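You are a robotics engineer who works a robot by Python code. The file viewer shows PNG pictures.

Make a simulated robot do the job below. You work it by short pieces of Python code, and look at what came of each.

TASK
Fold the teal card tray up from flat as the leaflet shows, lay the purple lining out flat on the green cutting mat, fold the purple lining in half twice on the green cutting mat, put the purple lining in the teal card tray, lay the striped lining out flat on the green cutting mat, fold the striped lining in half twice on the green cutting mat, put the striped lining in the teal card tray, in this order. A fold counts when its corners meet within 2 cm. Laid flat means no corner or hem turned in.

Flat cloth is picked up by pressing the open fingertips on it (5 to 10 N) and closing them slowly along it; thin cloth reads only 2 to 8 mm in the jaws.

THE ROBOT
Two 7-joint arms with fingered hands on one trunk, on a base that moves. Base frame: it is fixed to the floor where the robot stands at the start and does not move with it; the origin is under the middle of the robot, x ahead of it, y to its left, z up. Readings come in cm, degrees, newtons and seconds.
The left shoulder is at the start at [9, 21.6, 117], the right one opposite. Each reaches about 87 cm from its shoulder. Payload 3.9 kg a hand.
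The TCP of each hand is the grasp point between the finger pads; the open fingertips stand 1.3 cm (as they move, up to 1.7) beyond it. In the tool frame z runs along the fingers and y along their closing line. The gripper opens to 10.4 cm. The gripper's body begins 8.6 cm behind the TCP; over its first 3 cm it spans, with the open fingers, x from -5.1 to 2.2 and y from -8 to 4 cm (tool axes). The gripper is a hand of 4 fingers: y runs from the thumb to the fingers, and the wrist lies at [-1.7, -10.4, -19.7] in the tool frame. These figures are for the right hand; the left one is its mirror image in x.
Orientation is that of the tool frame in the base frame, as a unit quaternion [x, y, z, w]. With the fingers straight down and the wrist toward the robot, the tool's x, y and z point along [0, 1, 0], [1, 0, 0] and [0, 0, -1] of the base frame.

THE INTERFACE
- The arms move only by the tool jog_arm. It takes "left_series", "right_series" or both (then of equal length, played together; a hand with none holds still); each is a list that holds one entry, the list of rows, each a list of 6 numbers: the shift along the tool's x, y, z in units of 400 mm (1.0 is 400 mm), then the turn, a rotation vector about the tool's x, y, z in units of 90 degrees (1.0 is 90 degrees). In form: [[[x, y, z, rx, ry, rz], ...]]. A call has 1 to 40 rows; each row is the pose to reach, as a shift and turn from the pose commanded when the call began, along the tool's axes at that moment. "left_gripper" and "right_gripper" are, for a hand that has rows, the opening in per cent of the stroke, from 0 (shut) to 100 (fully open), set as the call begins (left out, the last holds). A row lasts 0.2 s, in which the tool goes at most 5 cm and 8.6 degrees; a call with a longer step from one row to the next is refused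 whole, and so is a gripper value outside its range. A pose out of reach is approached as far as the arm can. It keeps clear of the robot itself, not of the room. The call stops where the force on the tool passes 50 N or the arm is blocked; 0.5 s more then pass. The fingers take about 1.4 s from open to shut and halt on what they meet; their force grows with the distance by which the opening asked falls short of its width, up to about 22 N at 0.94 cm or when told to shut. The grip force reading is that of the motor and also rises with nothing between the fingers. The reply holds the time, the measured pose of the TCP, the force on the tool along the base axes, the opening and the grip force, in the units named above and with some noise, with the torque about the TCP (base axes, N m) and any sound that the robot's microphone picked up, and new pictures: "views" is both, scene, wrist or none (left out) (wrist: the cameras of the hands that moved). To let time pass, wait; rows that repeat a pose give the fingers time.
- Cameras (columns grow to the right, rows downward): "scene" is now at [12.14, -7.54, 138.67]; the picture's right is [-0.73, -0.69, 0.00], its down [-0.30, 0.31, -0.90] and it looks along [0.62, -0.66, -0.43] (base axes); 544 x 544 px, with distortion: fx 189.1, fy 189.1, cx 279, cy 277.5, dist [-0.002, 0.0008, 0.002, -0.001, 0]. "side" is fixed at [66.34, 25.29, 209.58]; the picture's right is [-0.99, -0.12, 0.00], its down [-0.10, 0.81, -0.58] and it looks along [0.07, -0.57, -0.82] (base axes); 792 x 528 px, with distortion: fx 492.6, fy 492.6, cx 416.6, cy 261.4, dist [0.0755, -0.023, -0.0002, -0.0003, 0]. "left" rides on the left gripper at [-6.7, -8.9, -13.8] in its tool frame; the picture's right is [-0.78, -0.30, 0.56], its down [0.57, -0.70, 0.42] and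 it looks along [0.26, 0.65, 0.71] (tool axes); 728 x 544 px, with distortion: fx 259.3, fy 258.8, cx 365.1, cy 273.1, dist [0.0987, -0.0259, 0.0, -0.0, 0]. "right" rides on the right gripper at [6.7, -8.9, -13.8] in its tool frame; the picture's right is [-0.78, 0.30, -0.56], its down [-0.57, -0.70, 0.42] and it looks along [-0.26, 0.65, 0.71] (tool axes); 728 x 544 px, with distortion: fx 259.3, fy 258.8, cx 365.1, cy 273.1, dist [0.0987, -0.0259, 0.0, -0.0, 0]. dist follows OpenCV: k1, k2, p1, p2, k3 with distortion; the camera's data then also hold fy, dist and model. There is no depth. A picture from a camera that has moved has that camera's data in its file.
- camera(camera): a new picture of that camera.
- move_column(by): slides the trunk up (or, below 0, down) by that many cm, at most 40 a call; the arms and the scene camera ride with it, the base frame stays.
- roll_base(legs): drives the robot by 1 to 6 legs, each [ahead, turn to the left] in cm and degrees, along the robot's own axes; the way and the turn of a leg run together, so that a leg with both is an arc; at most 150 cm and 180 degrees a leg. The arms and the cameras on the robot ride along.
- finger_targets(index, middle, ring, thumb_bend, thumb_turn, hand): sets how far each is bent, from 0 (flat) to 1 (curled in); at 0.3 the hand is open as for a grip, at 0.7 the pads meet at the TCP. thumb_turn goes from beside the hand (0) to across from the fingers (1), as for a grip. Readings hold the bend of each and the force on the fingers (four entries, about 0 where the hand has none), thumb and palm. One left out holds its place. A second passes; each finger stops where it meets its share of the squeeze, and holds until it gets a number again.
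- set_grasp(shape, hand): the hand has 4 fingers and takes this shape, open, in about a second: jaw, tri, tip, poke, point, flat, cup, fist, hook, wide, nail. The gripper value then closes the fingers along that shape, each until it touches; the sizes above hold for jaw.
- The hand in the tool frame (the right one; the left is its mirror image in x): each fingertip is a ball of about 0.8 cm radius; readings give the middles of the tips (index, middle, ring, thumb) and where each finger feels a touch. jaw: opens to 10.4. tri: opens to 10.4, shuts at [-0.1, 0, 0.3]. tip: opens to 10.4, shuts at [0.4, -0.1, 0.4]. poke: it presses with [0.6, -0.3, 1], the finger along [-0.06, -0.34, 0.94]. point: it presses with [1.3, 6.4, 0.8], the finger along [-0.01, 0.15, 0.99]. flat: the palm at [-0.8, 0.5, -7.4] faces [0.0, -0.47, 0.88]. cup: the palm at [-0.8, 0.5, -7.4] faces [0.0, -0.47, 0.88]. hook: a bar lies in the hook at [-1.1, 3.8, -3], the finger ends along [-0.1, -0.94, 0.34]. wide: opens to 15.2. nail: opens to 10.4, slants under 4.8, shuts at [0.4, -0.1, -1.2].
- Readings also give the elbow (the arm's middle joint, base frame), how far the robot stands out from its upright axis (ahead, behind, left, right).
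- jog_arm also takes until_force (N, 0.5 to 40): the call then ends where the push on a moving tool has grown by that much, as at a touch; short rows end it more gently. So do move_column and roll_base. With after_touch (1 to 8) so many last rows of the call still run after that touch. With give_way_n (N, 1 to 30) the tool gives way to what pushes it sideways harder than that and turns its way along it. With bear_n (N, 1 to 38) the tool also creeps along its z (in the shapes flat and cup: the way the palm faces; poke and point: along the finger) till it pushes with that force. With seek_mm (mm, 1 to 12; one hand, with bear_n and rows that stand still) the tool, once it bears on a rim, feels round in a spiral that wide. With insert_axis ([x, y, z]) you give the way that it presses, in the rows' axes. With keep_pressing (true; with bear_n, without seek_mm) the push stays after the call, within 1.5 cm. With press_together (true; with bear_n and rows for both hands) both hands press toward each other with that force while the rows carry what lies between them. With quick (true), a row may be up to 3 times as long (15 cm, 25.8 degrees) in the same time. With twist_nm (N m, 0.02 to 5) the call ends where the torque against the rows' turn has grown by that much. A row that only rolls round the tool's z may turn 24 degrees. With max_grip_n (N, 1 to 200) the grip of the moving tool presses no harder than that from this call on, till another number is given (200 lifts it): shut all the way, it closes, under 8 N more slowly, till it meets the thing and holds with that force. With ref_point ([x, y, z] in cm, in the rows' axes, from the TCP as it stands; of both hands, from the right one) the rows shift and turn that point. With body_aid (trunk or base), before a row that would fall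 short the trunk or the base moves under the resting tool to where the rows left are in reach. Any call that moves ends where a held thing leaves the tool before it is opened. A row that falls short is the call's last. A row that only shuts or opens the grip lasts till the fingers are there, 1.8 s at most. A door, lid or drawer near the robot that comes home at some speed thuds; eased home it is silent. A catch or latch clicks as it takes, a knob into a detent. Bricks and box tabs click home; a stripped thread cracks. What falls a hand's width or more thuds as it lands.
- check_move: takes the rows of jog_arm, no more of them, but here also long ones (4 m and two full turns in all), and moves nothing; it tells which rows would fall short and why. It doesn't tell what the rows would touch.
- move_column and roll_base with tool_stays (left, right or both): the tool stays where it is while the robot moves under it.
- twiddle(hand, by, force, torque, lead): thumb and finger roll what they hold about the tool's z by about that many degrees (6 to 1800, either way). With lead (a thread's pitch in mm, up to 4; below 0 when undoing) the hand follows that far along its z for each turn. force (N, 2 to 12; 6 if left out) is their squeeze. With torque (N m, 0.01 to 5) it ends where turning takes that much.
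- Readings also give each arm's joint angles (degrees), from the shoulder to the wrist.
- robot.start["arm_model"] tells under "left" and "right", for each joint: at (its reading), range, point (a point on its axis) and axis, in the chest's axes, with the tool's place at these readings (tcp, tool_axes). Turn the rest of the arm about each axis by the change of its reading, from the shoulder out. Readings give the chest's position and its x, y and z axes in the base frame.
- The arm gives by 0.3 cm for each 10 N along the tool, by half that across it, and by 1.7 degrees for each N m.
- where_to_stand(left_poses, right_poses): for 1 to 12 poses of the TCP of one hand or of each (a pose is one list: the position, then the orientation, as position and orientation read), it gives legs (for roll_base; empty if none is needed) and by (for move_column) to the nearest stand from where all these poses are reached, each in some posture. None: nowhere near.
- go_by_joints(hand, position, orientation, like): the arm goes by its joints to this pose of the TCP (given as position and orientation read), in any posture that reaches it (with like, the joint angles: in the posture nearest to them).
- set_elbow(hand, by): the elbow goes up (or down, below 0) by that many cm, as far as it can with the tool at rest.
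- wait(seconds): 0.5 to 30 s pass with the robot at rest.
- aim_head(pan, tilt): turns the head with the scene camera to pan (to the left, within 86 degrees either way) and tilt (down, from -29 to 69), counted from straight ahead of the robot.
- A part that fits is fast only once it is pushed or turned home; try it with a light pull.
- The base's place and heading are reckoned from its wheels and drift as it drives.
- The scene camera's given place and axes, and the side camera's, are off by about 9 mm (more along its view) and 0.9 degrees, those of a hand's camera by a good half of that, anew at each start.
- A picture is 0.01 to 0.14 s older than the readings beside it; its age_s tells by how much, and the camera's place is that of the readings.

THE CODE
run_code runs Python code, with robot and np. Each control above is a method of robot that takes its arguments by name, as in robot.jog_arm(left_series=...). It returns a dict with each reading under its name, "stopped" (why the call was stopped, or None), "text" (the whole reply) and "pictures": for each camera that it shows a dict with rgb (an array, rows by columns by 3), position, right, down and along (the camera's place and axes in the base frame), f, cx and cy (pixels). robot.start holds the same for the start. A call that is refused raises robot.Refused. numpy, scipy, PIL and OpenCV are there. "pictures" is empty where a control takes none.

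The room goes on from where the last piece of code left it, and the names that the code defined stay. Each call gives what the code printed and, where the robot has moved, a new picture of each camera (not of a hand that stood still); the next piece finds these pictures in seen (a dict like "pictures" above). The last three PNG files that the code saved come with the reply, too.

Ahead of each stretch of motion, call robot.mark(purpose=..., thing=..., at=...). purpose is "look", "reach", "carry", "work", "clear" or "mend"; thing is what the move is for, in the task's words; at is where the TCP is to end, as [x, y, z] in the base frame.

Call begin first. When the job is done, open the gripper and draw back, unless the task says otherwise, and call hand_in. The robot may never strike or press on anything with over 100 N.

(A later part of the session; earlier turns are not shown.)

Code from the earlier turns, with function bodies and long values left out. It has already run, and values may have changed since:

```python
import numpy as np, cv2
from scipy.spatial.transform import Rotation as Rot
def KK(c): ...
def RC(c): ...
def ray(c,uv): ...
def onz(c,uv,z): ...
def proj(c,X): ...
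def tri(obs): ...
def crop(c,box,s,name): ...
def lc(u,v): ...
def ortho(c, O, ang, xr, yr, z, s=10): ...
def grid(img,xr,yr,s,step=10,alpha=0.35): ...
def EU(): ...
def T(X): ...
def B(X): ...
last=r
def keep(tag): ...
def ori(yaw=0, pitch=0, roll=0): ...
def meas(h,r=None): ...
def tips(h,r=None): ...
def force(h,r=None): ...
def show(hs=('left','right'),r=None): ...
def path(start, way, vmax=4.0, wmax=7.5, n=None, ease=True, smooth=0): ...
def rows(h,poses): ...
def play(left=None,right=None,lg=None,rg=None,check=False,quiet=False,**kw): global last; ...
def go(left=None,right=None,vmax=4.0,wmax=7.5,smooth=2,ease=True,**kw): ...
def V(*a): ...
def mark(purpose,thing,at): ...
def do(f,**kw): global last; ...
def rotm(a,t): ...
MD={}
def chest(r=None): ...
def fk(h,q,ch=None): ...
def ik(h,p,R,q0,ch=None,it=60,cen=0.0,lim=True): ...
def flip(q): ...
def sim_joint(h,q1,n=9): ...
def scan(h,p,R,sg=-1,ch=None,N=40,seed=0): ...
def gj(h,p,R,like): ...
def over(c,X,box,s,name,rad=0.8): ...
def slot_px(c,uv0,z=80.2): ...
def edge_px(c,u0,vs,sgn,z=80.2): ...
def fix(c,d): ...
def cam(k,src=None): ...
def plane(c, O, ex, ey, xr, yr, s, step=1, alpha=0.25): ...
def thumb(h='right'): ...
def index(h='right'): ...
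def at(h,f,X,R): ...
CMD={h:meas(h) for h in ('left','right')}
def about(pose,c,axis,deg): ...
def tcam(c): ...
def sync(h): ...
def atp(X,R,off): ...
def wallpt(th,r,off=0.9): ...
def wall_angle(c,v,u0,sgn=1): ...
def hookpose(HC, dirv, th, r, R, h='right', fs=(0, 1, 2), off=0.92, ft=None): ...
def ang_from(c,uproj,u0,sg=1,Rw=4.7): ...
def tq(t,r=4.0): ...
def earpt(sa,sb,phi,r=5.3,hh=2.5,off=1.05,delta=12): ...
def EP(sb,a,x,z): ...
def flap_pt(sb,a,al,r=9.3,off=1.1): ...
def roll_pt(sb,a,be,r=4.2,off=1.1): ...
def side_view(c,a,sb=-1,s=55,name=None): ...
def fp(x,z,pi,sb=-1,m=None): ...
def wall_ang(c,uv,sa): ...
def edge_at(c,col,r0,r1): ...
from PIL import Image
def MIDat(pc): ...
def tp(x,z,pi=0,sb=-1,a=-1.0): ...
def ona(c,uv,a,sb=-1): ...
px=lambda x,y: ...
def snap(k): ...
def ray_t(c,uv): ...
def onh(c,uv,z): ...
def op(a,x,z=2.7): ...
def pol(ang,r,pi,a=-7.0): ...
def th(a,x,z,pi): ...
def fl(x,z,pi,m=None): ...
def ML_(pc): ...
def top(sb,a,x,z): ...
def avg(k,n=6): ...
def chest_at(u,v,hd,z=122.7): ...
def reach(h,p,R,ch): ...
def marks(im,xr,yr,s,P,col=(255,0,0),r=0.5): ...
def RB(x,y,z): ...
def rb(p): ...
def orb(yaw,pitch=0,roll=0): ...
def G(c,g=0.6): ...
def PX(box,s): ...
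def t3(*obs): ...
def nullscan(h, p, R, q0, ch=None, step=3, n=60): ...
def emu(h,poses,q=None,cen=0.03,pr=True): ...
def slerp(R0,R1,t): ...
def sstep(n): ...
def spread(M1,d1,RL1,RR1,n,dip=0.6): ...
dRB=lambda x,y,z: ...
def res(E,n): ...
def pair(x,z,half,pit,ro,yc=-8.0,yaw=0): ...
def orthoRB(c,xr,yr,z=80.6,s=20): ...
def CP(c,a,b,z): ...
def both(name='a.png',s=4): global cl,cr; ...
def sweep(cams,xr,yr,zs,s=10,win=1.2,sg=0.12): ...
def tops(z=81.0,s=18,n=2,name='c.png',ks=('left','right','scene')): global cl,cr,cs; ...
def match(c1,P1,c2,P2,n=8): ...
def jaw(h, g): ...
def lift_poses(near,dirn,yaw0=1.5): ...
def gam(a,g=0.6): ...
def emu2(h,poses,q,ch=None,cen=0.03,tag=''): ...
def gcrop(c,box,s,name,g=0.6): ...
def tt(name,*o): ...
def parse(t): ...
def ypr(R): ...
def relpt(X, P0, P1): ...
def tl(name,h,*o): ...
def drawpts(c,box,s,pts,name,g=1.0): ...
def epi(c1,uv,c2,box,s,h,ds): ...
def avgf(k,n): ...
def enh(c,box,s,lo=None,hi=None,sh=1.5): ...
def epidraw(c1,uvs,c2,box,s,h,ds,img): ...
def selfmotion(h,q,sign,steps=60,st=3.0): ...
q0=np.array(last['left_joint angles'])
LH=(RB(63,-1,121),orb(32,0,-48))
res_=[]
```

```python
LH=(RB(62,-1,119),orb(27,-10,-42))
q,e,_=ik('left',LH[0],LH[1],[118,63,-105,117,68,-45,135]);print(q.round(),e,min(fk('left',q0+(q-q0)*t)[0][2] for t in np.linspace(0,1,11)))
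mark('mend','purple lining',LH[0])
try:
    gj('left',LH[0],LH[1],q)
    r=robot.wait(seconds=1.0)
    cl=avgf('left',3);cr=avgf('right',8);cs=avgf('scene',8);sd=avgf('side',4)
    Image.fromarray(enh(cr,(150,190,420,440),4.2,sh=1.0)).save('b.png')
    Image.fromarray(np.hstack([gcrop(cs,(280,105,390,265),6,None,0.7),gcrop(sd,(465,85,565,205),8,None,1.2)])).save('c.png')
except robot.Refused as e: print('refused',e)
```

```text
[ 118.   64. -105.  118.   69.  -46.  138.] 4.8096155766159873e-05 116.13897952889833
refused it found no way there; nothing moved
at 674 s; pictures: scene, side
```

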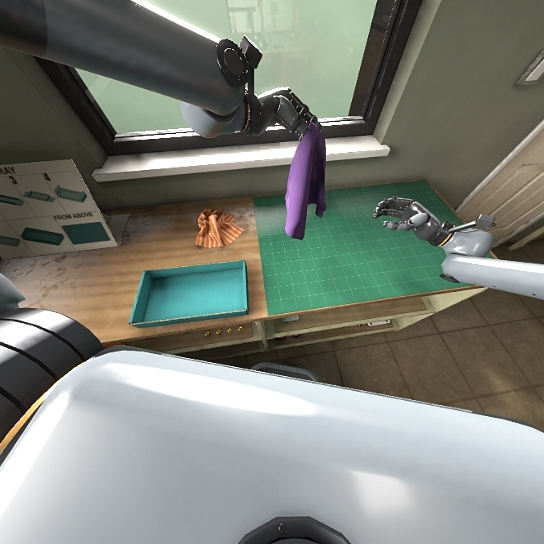

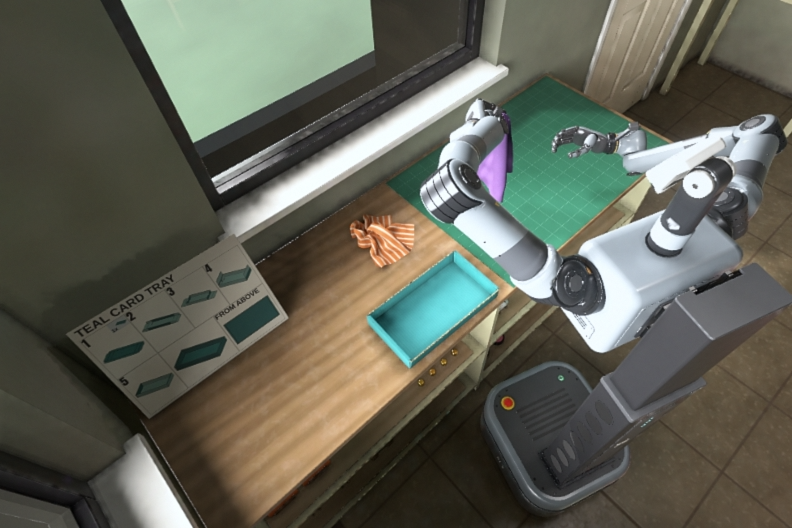

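```python
def jpath(h,q0,q1,n):
    P0,R0,_,_=fk(h,q0);Pm,Rm=CMD[h];dP=Pm-P0;dR=Rm@R0.T
    out=[]
    for t in sstep(n):
        P,R,_,_=fk(h,q0+(q1-q0)*t);out.append((P+dP,dR@R))
    return out
print(sstep(8))
Lp=jpath('left',q0,q,20)
print([(tuple(rb(p).round()),tuple(ypr(R).round())) for p,R in Lp[::4]])
emu2('left',Lp,q0,cen=0.0);emu2('left',Lp,q0,cen=0.03)
c=play(left=Lp,check=True)
```

```text
[0.08 0.19 0.34 0.5  0.66 0.81 0.92 1.  ]
[((np.float64(61.0), np.float64(2.0), np.float64(121.0)), (np.float64(2.0), np.float64(4.0), np.float64(-62.0))), ((np.float64(58.0), np.float64(-1.0), np.float64(120.0)), (np.float64(-4.0), np.float64(-4.0), np.float64(-60.0))), ((np.float64(57.0), np.float64(-2.0), np.float64(117.0)), (np.float64(-3.0), np.float64(-15.0), np.float64(-53.0))), ((np.float64(58.0), np.float64(-2.0), np.float64(116.0)), (np.float64(8.0), np.float64(-18.0), np.float64(-43.0))), ((np.float64(60.0), np.float64(-1.0), np.float64(118.0)), (np.float64(21.0), np.float64(-13.0), np.float64(-40.0)))]
 left end [ 164.   23. -146.  111.  163.   -3.   88.] maxstep 5 err 7.19 margin 1 elb [ 62.  -4. 152.]
 left end [ 115.   66. -101.  119.   68.  -48.  138.] maxstep 8 err 0.0 margin 6 elb [ 79.  15. 139.]
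every row is in reach
left fingertips at the last pose, as now bent (base frame): [[54.7, -89.4, 119.2], [55.3, -88.2, 118.0], [55.7, -86.6, 117.2], [54.0, -88.2, 118.9]]
at 674 s; pictures: scene, side
```

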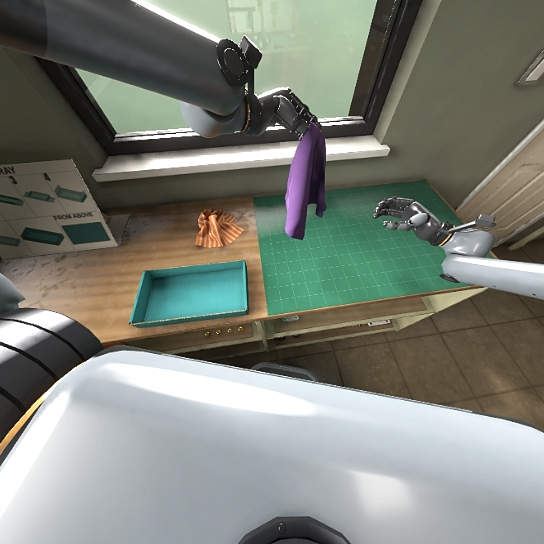

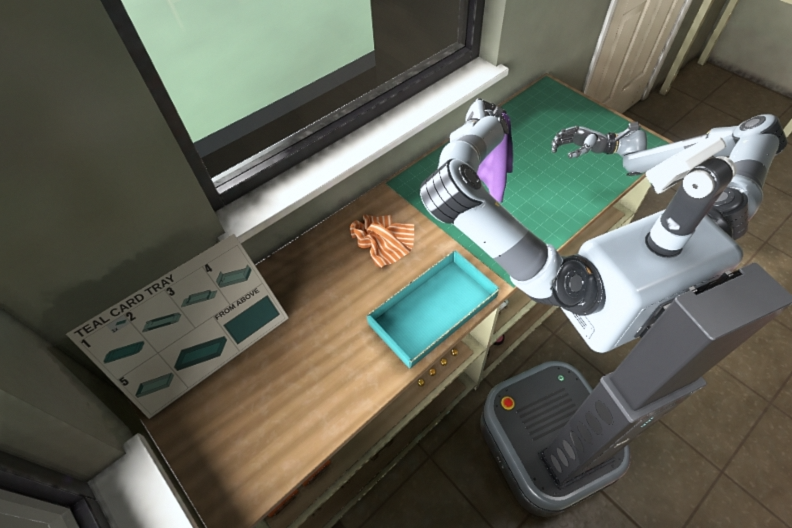

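```python
mark('mend','purple lining',Lp[-1][0])
play(left=Lp)
r=robot.wait(seconds=0.8)
cl=avgf('left',3);cr=avgf('right',8);cs=avgf('scene',8);sd=avgf('side',4)
Image.fromarray(enh(cr,(150,190,420,440),4.2,sh=1.0)).save('b.png')
Image.fromarray(np.hstack([gcrop(cs,(280,105,390,265),6,None,0.7),gcrop(sd,(465,85,565,205),8,None,1.2)])).save('c.png')
```

```text
t 678.1 stopped None ["left joints allow a turn about the tool's z of: [0.0, 0.0]", 'stops so far: 2, the hardest at 71 N']
  left p [ 99.13 -32.43 119.09] ypr [ 26.9  -9.7 -42.2] F [ 0.1 -0.7 -0.9] open 0.0 grip 10.6 ff [0.0, 0.1, 0.0, 0.0, 0.0, 0.1] elb [ 70.   6. 150.] q [ 152   46 -145  117   74  -16  155]
at 684 s; pictures: scene, left, side, b.png, c.png
```

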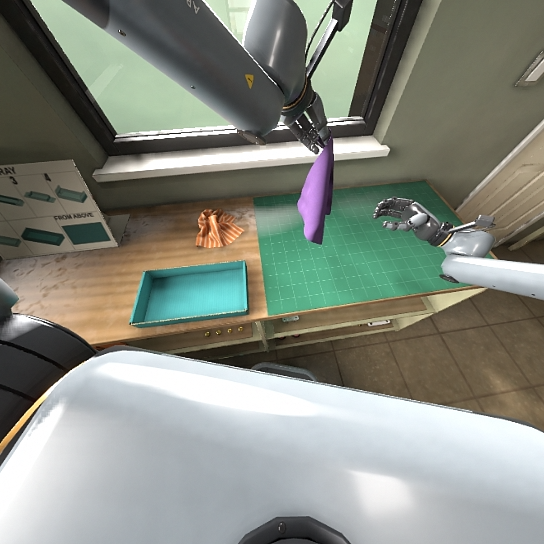

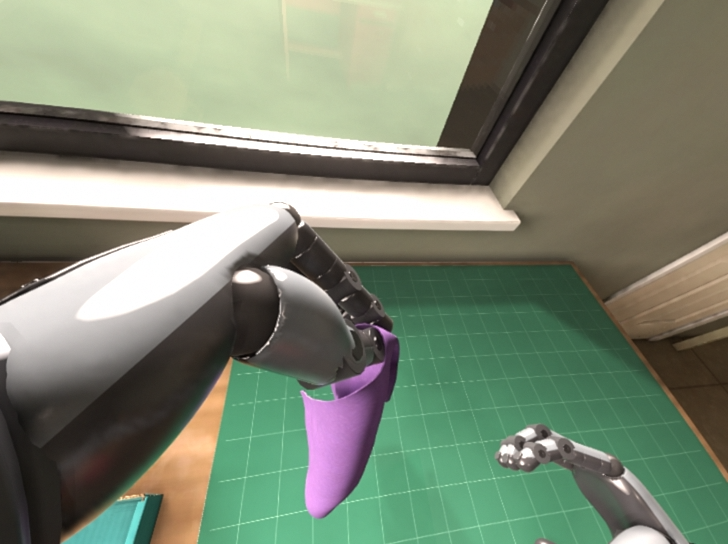

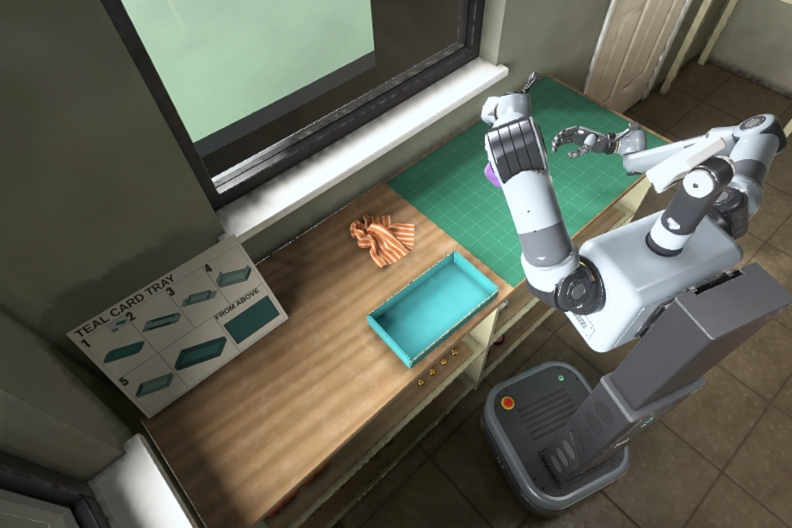

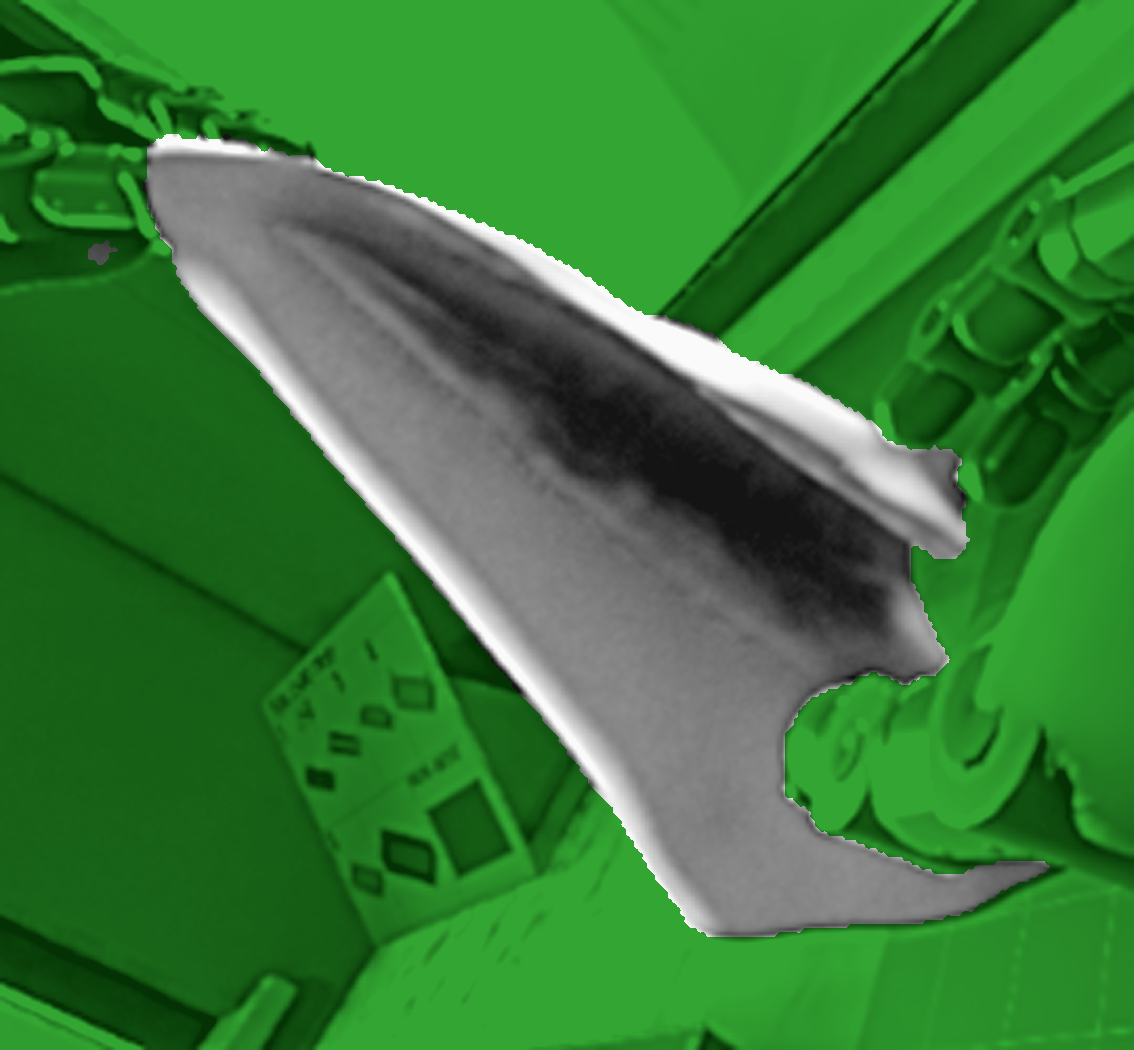

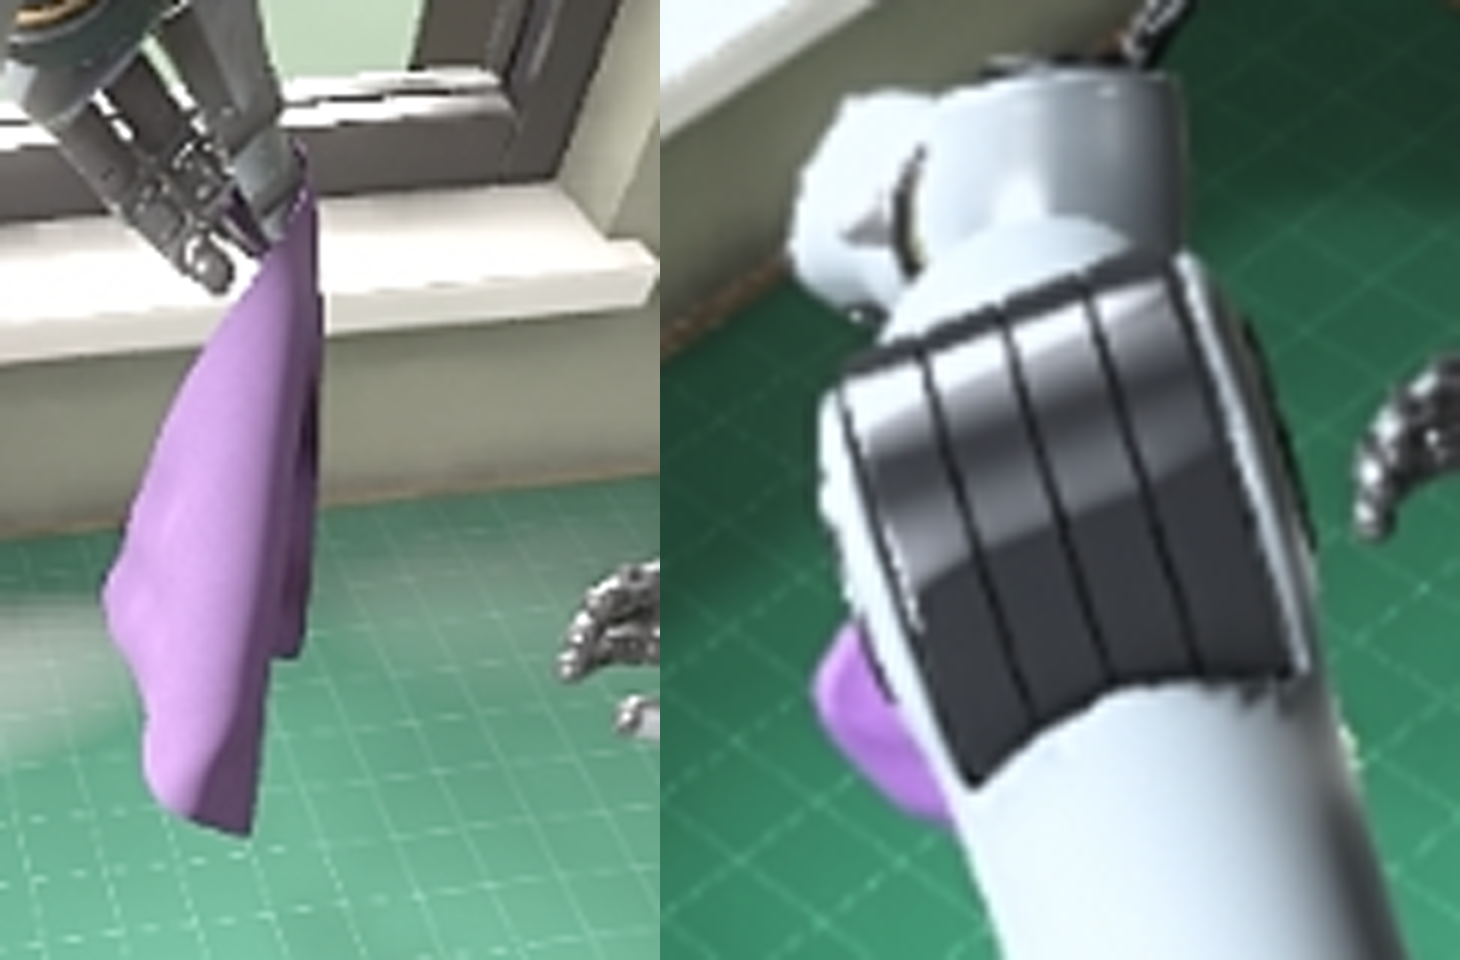

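```python
mark('mend','purple lining',CMD['left'][0])
r=do('set_elbow',hand='left',by=-16);show(['left'])
cl=avgf('left',5);cr=avgf('right',8);cs=avgf('scene',8)
gcrop(cr,(290,250,410,370),8,'b.png',0.45);gcrop(cl,(285,310,425,450),7,'a.png',0.8);gcrop(cs,(290,170,350,250),11,'c.png',0.6)
```

```text
t 685.7 stopped None ['stops so far: 2, the hardest at 71 N']
  left p [ 99.13 -32.41 118.94] ypr [ 27.1  -9.8 -42. ] F [-0.4 -0.5  0.3] open 0.0 grip 11.4 ff [0.0, 0.0, 0.0, 0.0, 0.0, 0.1] elb [ 81.  15. 135.] q [102  65 -87 118  65 -55 134]
at 687 s; pictures: scene, side, b.png, a.png, c.png
```

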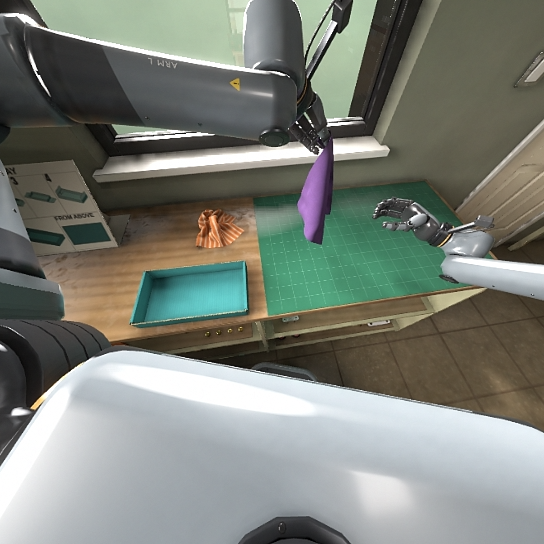

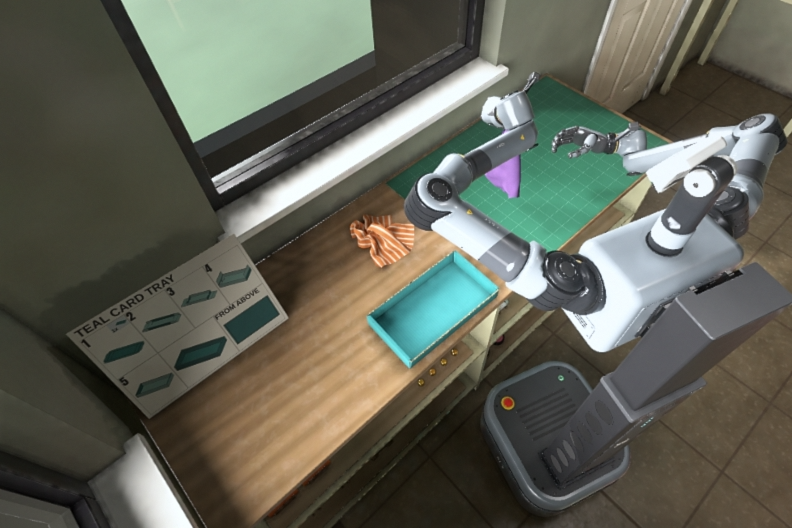

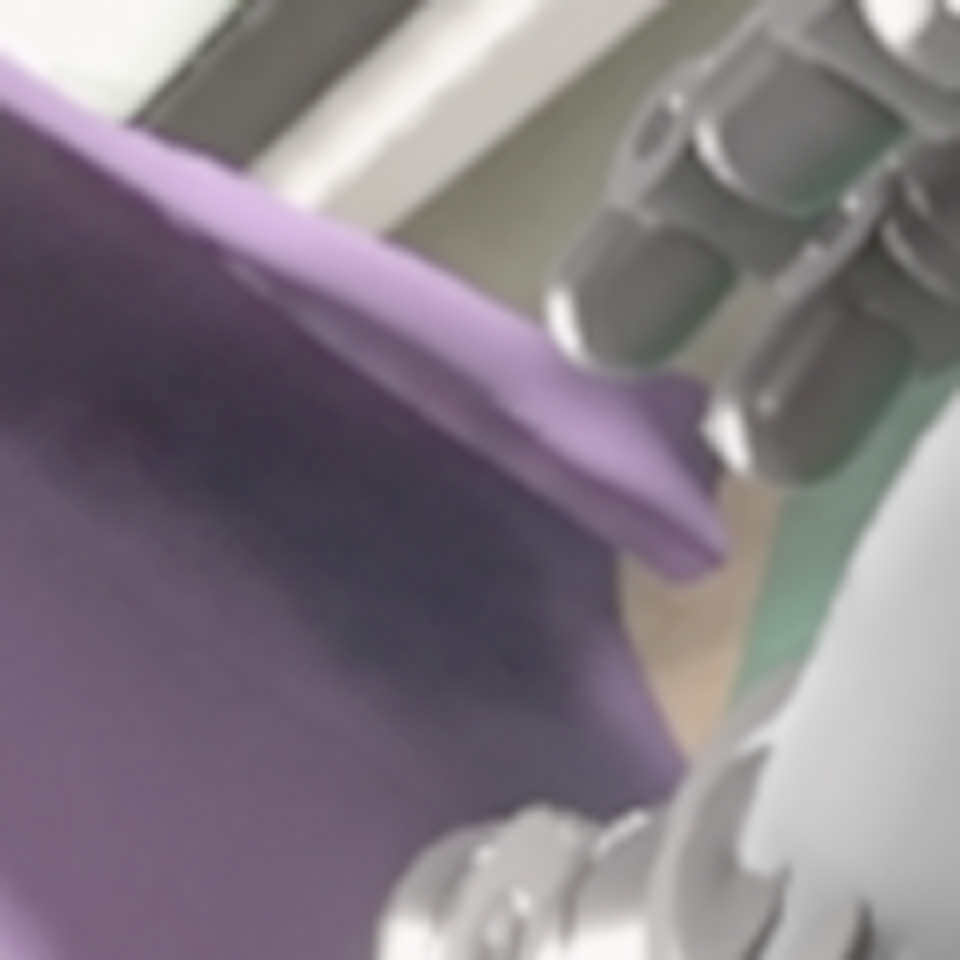

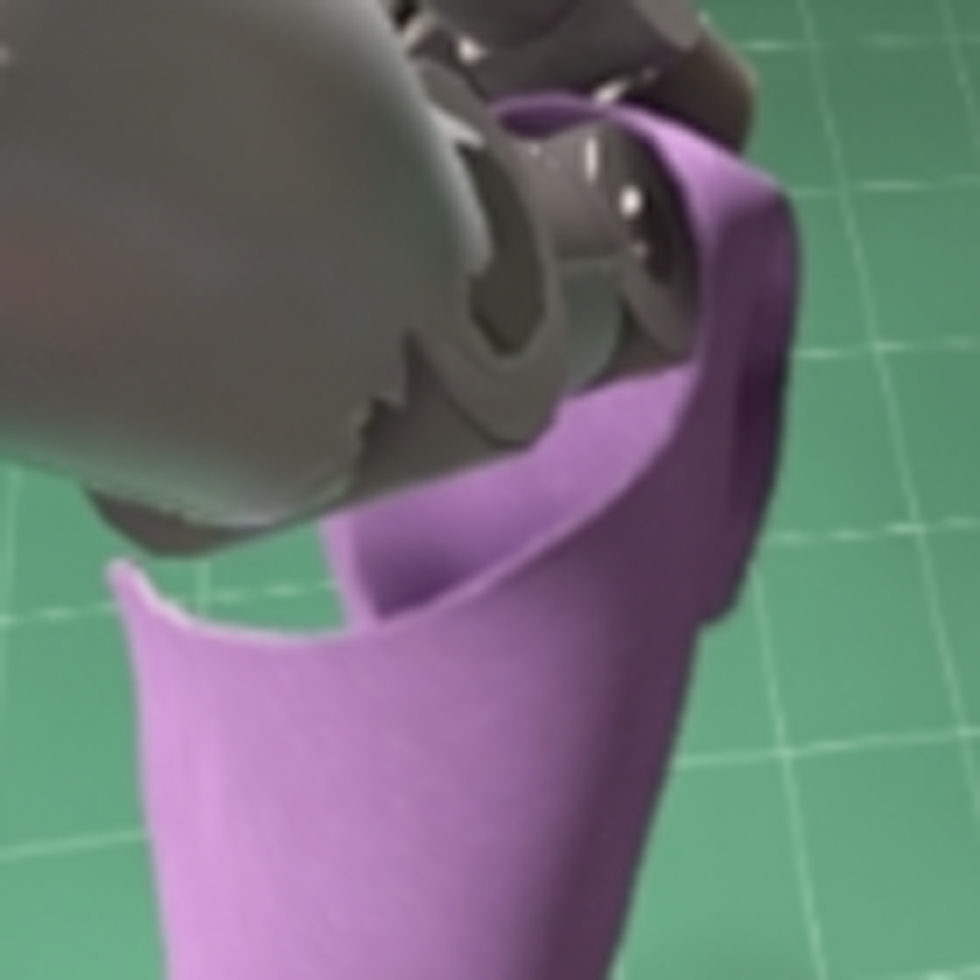

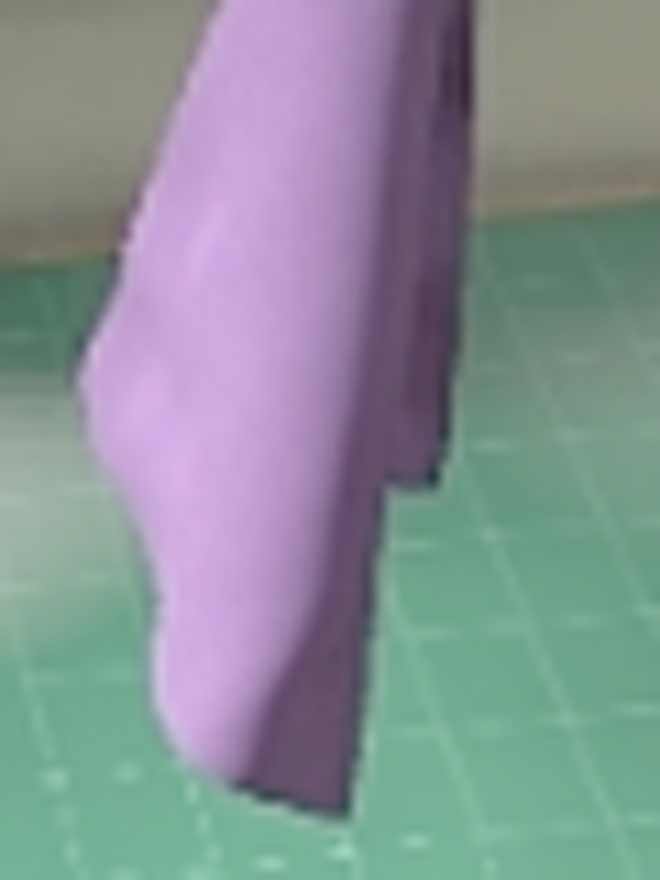

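```python
pr=PX((290,250),8);pl=PX((285,310),7);pc=PX((290,170),11)
for a in ((680,585),(725,560)):
    tl('rs %s'%(a,),'right',(cr,pr(*a)),(cs,pc(437,490)))
    tl('rl %s'%(a,),'right',(cr,pr(*a)),(cl,pl(720,620)))
tl('far','right',(cr,pr(712,385)),(cl,pl(790,200)))
tl('K','right',(cs,pc(80,385)),(cl,pl(115,570)))
for a in ((230,260),(500,410),(600,470),(712,385)):
    print(a);epi(cr,pr(*a),cs,(290,170),11,'right',(32,34,36,38))
```

```text
rs (680, 585) RB [62.85 -7.02 97.34] tool [-6.52  8.32 11.66] [0.08 0.08]
rl (680, 585) RB [63.22 -6.75 97.19] tool [-6.68  8.73 11.85] [0.28 0.28]
rs (725, 560) RB [63.58 -7.12 96.82] tool [-7.07  8.99 11.42] [0. 0.]
rl (725, 560) RB [63.63 -6.94 96.73] tool [-7.16  9.07 11.59] [0.03 0.03]
far RB [68.77 -6.08 98.72] tool [-5.37 14.35 11.3 ] [2.28 2.28]
K RB [ 61.21   3.74 101.08] tool [-2.41  9.08 22.37] [0.01 0.01]
(230, 260)
32 [ 2.1  8.9 12.2] [477. 228.]
34 [ 1.8 10.  13.9] [406. 212.]
36 [ 1.6 11.1 15.5] [336. 197.]
38 [ 1.3 12.2 17.1] [269. 183.]
(500, 410)
32 [-2.4  8.7 11.2] [481. 372.]
34 [-3.   9.8 12.7] [415. 364.]
36 [-3.6 10.9 14.3] [351. 356.]
38 [-4.1 12.  15.9] [289. 349.]
(600, 470)
32 [-4.1  8.5 10.7] [488. 424.]
34 [-4.8  9.6 12.2] [423. 418.]
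36 [-5.5 10.7 13.7] [361. 413.]
38 [-6.1 11.8 15.3] [301. 408.]
(712, 385)
32 [-4.8 10.   9.2] [523. 402.]
34 [-5.5 11.2 10.7] [461. 395.]
36 [-6.2 12.3 12.1] [402. 389.]
38 [-6.9 13.5 13.6] [345. 383.]
at 687 s; pictures: none, as the robot has not moved
```

```python
C3=RB(63.2,-7.0,97.1)
LH=(RB(62,-1,122),orb(42,-8,-42))
Rz=Rot.from_euler('z',15,degrees=True).as_matrix();X=LH[0]+Rz@(C3-meas('left')[0]);print(rb(X))
RR=orb(-28,0,97);G1=(X+V(0,0,1.8),RR);G0=(G1[0]-RR[:,2]*5.5,RR);print(rb(G0[0]))
n=13
Lp=path(CMD['left'],[LH],n=n);Rp=path(CMD['right'],[G0],n=n)
q=emu2('right',Rp,last['right_joint angles']);emu2('right',path(G0,[G1]),q);emu2('left',Lp,last['left_joint angles'])
c=play(left=Lp,right=Rp,check=True)
if c['text'].startswith('every'):
    mark('mend','purple lining',G1[0])
    play(left=Lp,right=Rp,rg=42)
    cl=avgf('left',5);cr=avgf('right',8);cs=avgf('scene',8)
    gcrop(cr,(150,180,420,450),3.8,'b.png',0.5);gcrop(cl,(285,310,485,510),5,'a.png',0.8);gcrop(cs,(295,165,385,250),11,'c.png',0.6)
```

```text
[ 64.69  -6.62 100.16]
[ 62.12 -11.44 101.29]
 right end [ 45.  68. -73. 115. 121.  43.  44.] maxstep 9 err 0.0 margin 29 elb [ 48. -63. 115.]
 right end [ 48.  59. -72. 109. 128.  42.  36.] maxstep 4 err 0.0 margin 32 elb [ 52. -61. 114.]
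 left end [ 95.  57. -73. 117.  59. -79. 144.] maxstep 2 err 0.0 margin 25 elb [ 83.  12. 132.]
every row is in reach
left fingertips at the last pose, as now bent (base frame): [[54.9, -89.8, 122.0], [55.2, -88.5, 120.8], [55.2, -86.8, 119.9], [54.0, -88.8, 121.6]]
right fingertips at the last pose, as now bent (base frame): [[46.4, -96.9, 102.3], [46.6, -96.8, 100.3], [46.5, -96.9, 98.1], [46.1, -90.9, 101.3]]
t 689.6 stopped None ["left joints allow a turn about the tool's z of: [360.0, -50.0]", "right joints allow a turn about the tool's z of: [180.0, -340.0]", 'stops so far: 2, the hardest at 71 N']
  left p [ 99.39 -32.81 121.77] ypr [ 41.6  -8.  -41.5] F [ 0.2 -0.1 -0.3] open 0.0 grip 10.9 ff [0.0, 0.0, 0.0, 0.0, 0.1, 0.0] elb [ 81.  12. 137.] q [108  60 -87 116  65 -70 147]
  right p [ 95.64 -42.47 101.19] ypr [-28.3  -0.   97.1] F [-0.4  0.5 -0.1] open 4.29 grip 0.0 ff [0.1, 0.1, 0.0, 0.0, 0.1, 0.0] elb [ 51. -63. 118.] q [ 56  68 -87 115 123  50  47]
at 691 s; pictures: scene, right, left, side, b.png, a.png, c.png
```

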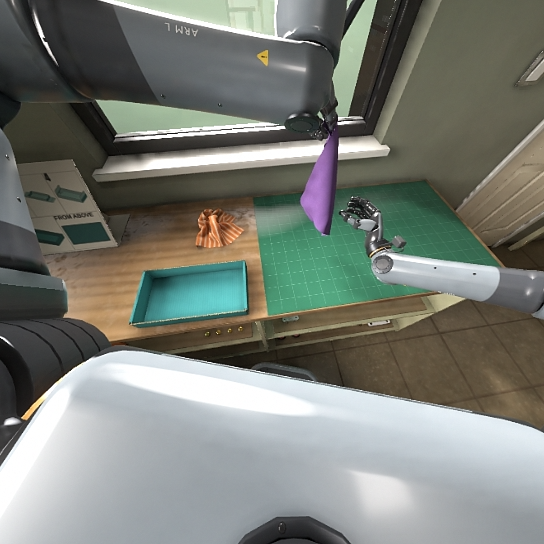

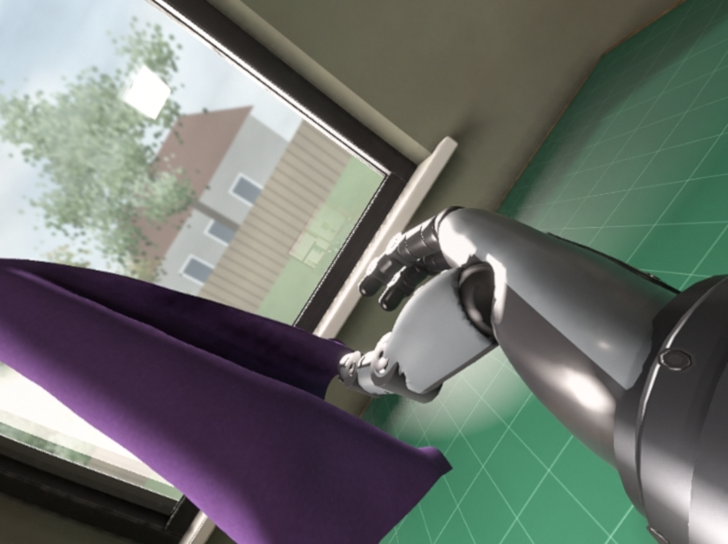

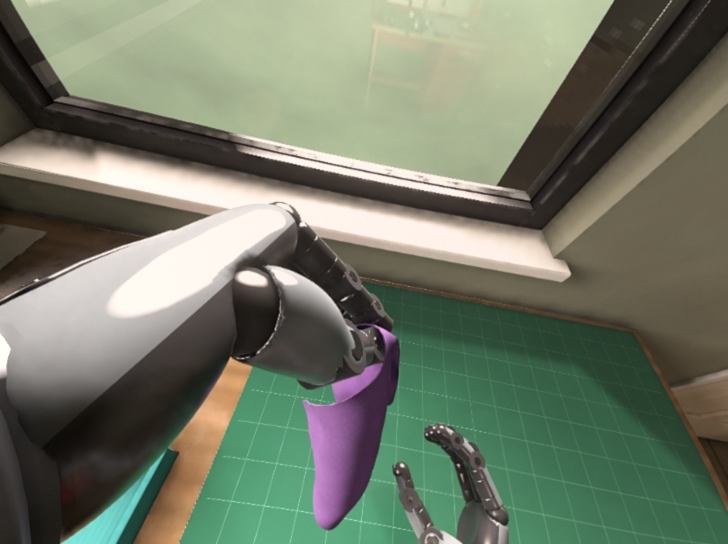

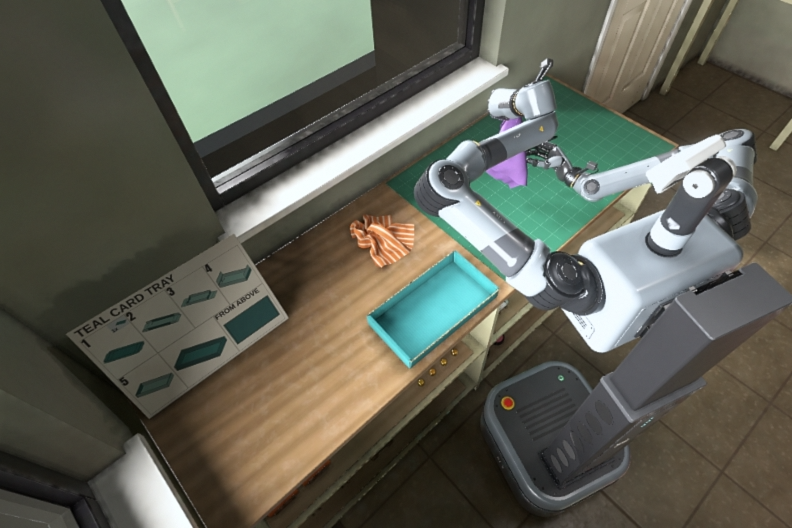

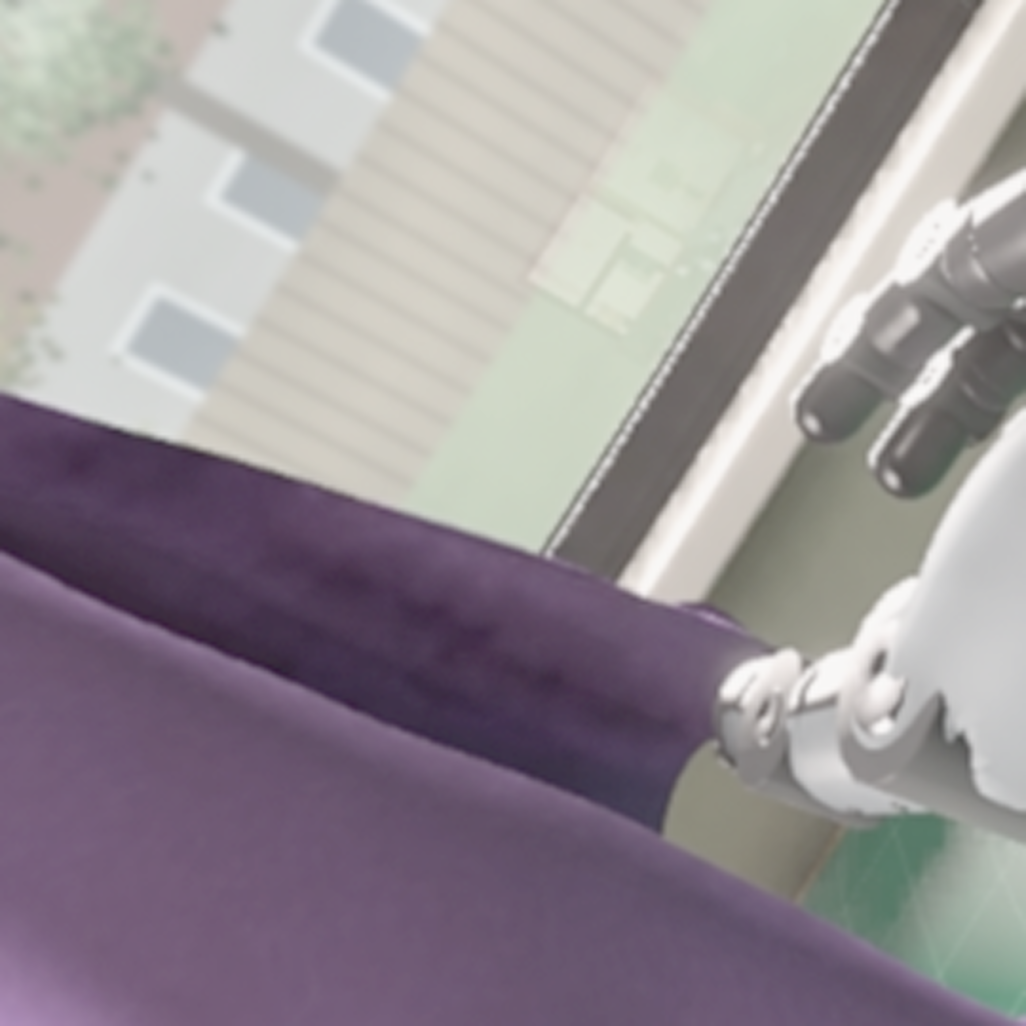

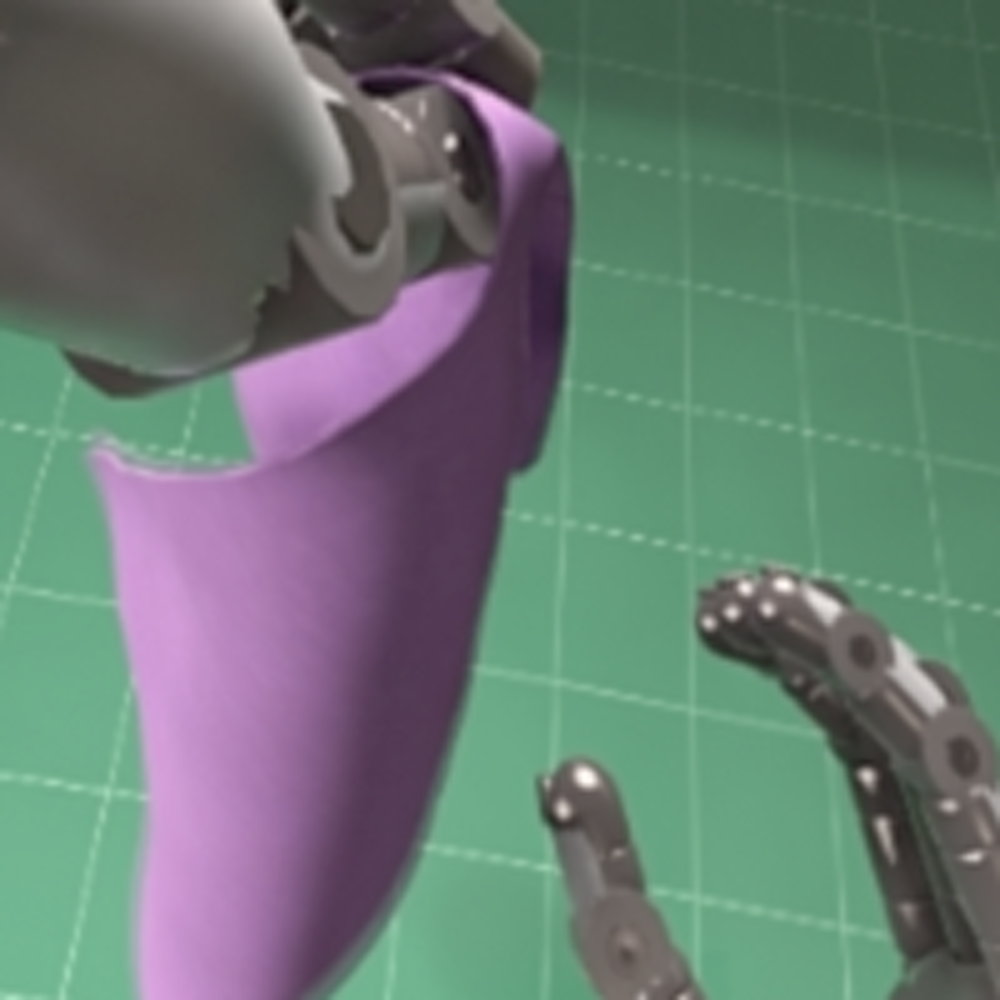

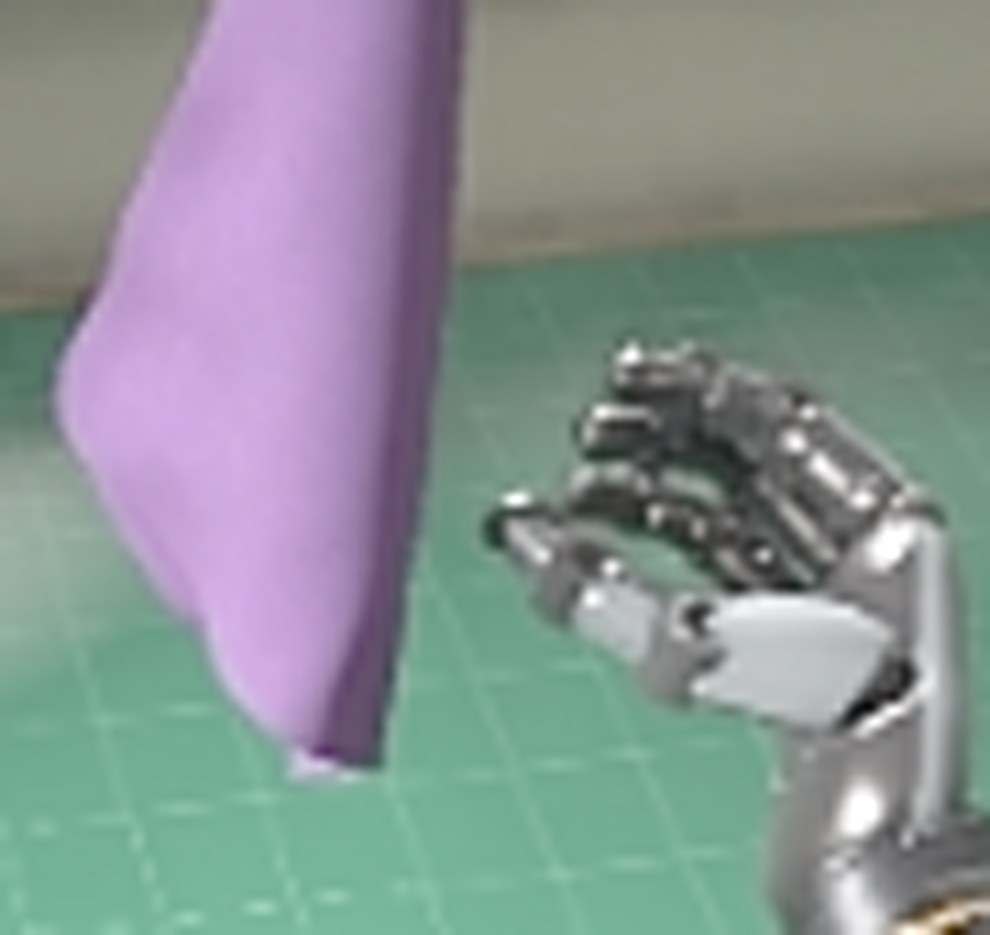

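```python
pl=PX((285,310),5)
epi(cl,pl(522,472),cr,(150,180),3.8,'right',(35,36,37,38,39,40,41))
print();epi(cl,pl(545,440),cr,(150,180),3.8,'right',(33,35,37,39))
print();epi(cl,pl(565,330),cr,(150,180),3.8,'right',(24,28,32,36))
p,R=meas('right');print(R.T@(X-p))
```

```text
35 [ 1.  -0.7  6.2] [619. 635.]
36 [ 0.  -0.4  6.1] [663. 645.]
37 [-0.9 -0.1  6. ] [706. 654.]
38 [-1.9  0.2  5.9] [747. 664.]
39 [-2.8  0.5  5.8] [787. 673.]
40 [-3.8  0.7  5.7] [826. 682.]
41 [-4.8  1.   5.6] [863. 691.]

33 [ 3.1 -0.4  6.6] [532. 580.]
35 [1.2 0.2 6.4] [623. 599.]
37 [-0.7  0.8  6.2] [707. 617.]
39 [-2.6  1.4  6. ] [786. 634.]

24 [12.  -1.9  8.5] [ 40. 435.]
28 [ 8.3 -0.5  8.3] [285. 480.]
32 [4.5 0.9 8.2] [484. 517.]
36 [0.8 2.3 8. ] [649. 549.]
[-1.72  0.15  5.47]
at 691 s; pictures: none, as the robot has not moved
```

```python
p,R=meas('right');W=(p+R@V(-0.4,0.7,7.3),R)
mark('mend','purple lining',W[0])
go(right=[W],vmax=1.8,rg=34)
cl=avgf('left',4);cr=avgf('right',6)
p,R=meas('right');pts=[p+R@V(0,0,0.35)]+list(tips('right'))
drawpts(cr,(260,240,440,420),5.5,pts,'b.png',0.5);drawpts(cl,(330,330,470,470),7,pts,'a.png',0.8);
```

```text
t 692.8 stopped None ["right joints allow a turn about the tool's z of: [180.0, -360.0]", 'stops so far: 2, the hardest at 71 N']
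  right p [101.27 -37.88 101.76] ypr [-28.1  -0.   97.2] F [-0.8  0.3 -0.6] open 3.55 grip 0.0 ff [0.0, 0.0, 0.0, 0.1, 0.1, 0.0] elb [ 55. -61. 116.] q [ 60  57 -84 106 130  48  41]
at 693 s; pictures: scene, right, side, b.png, a.png
```

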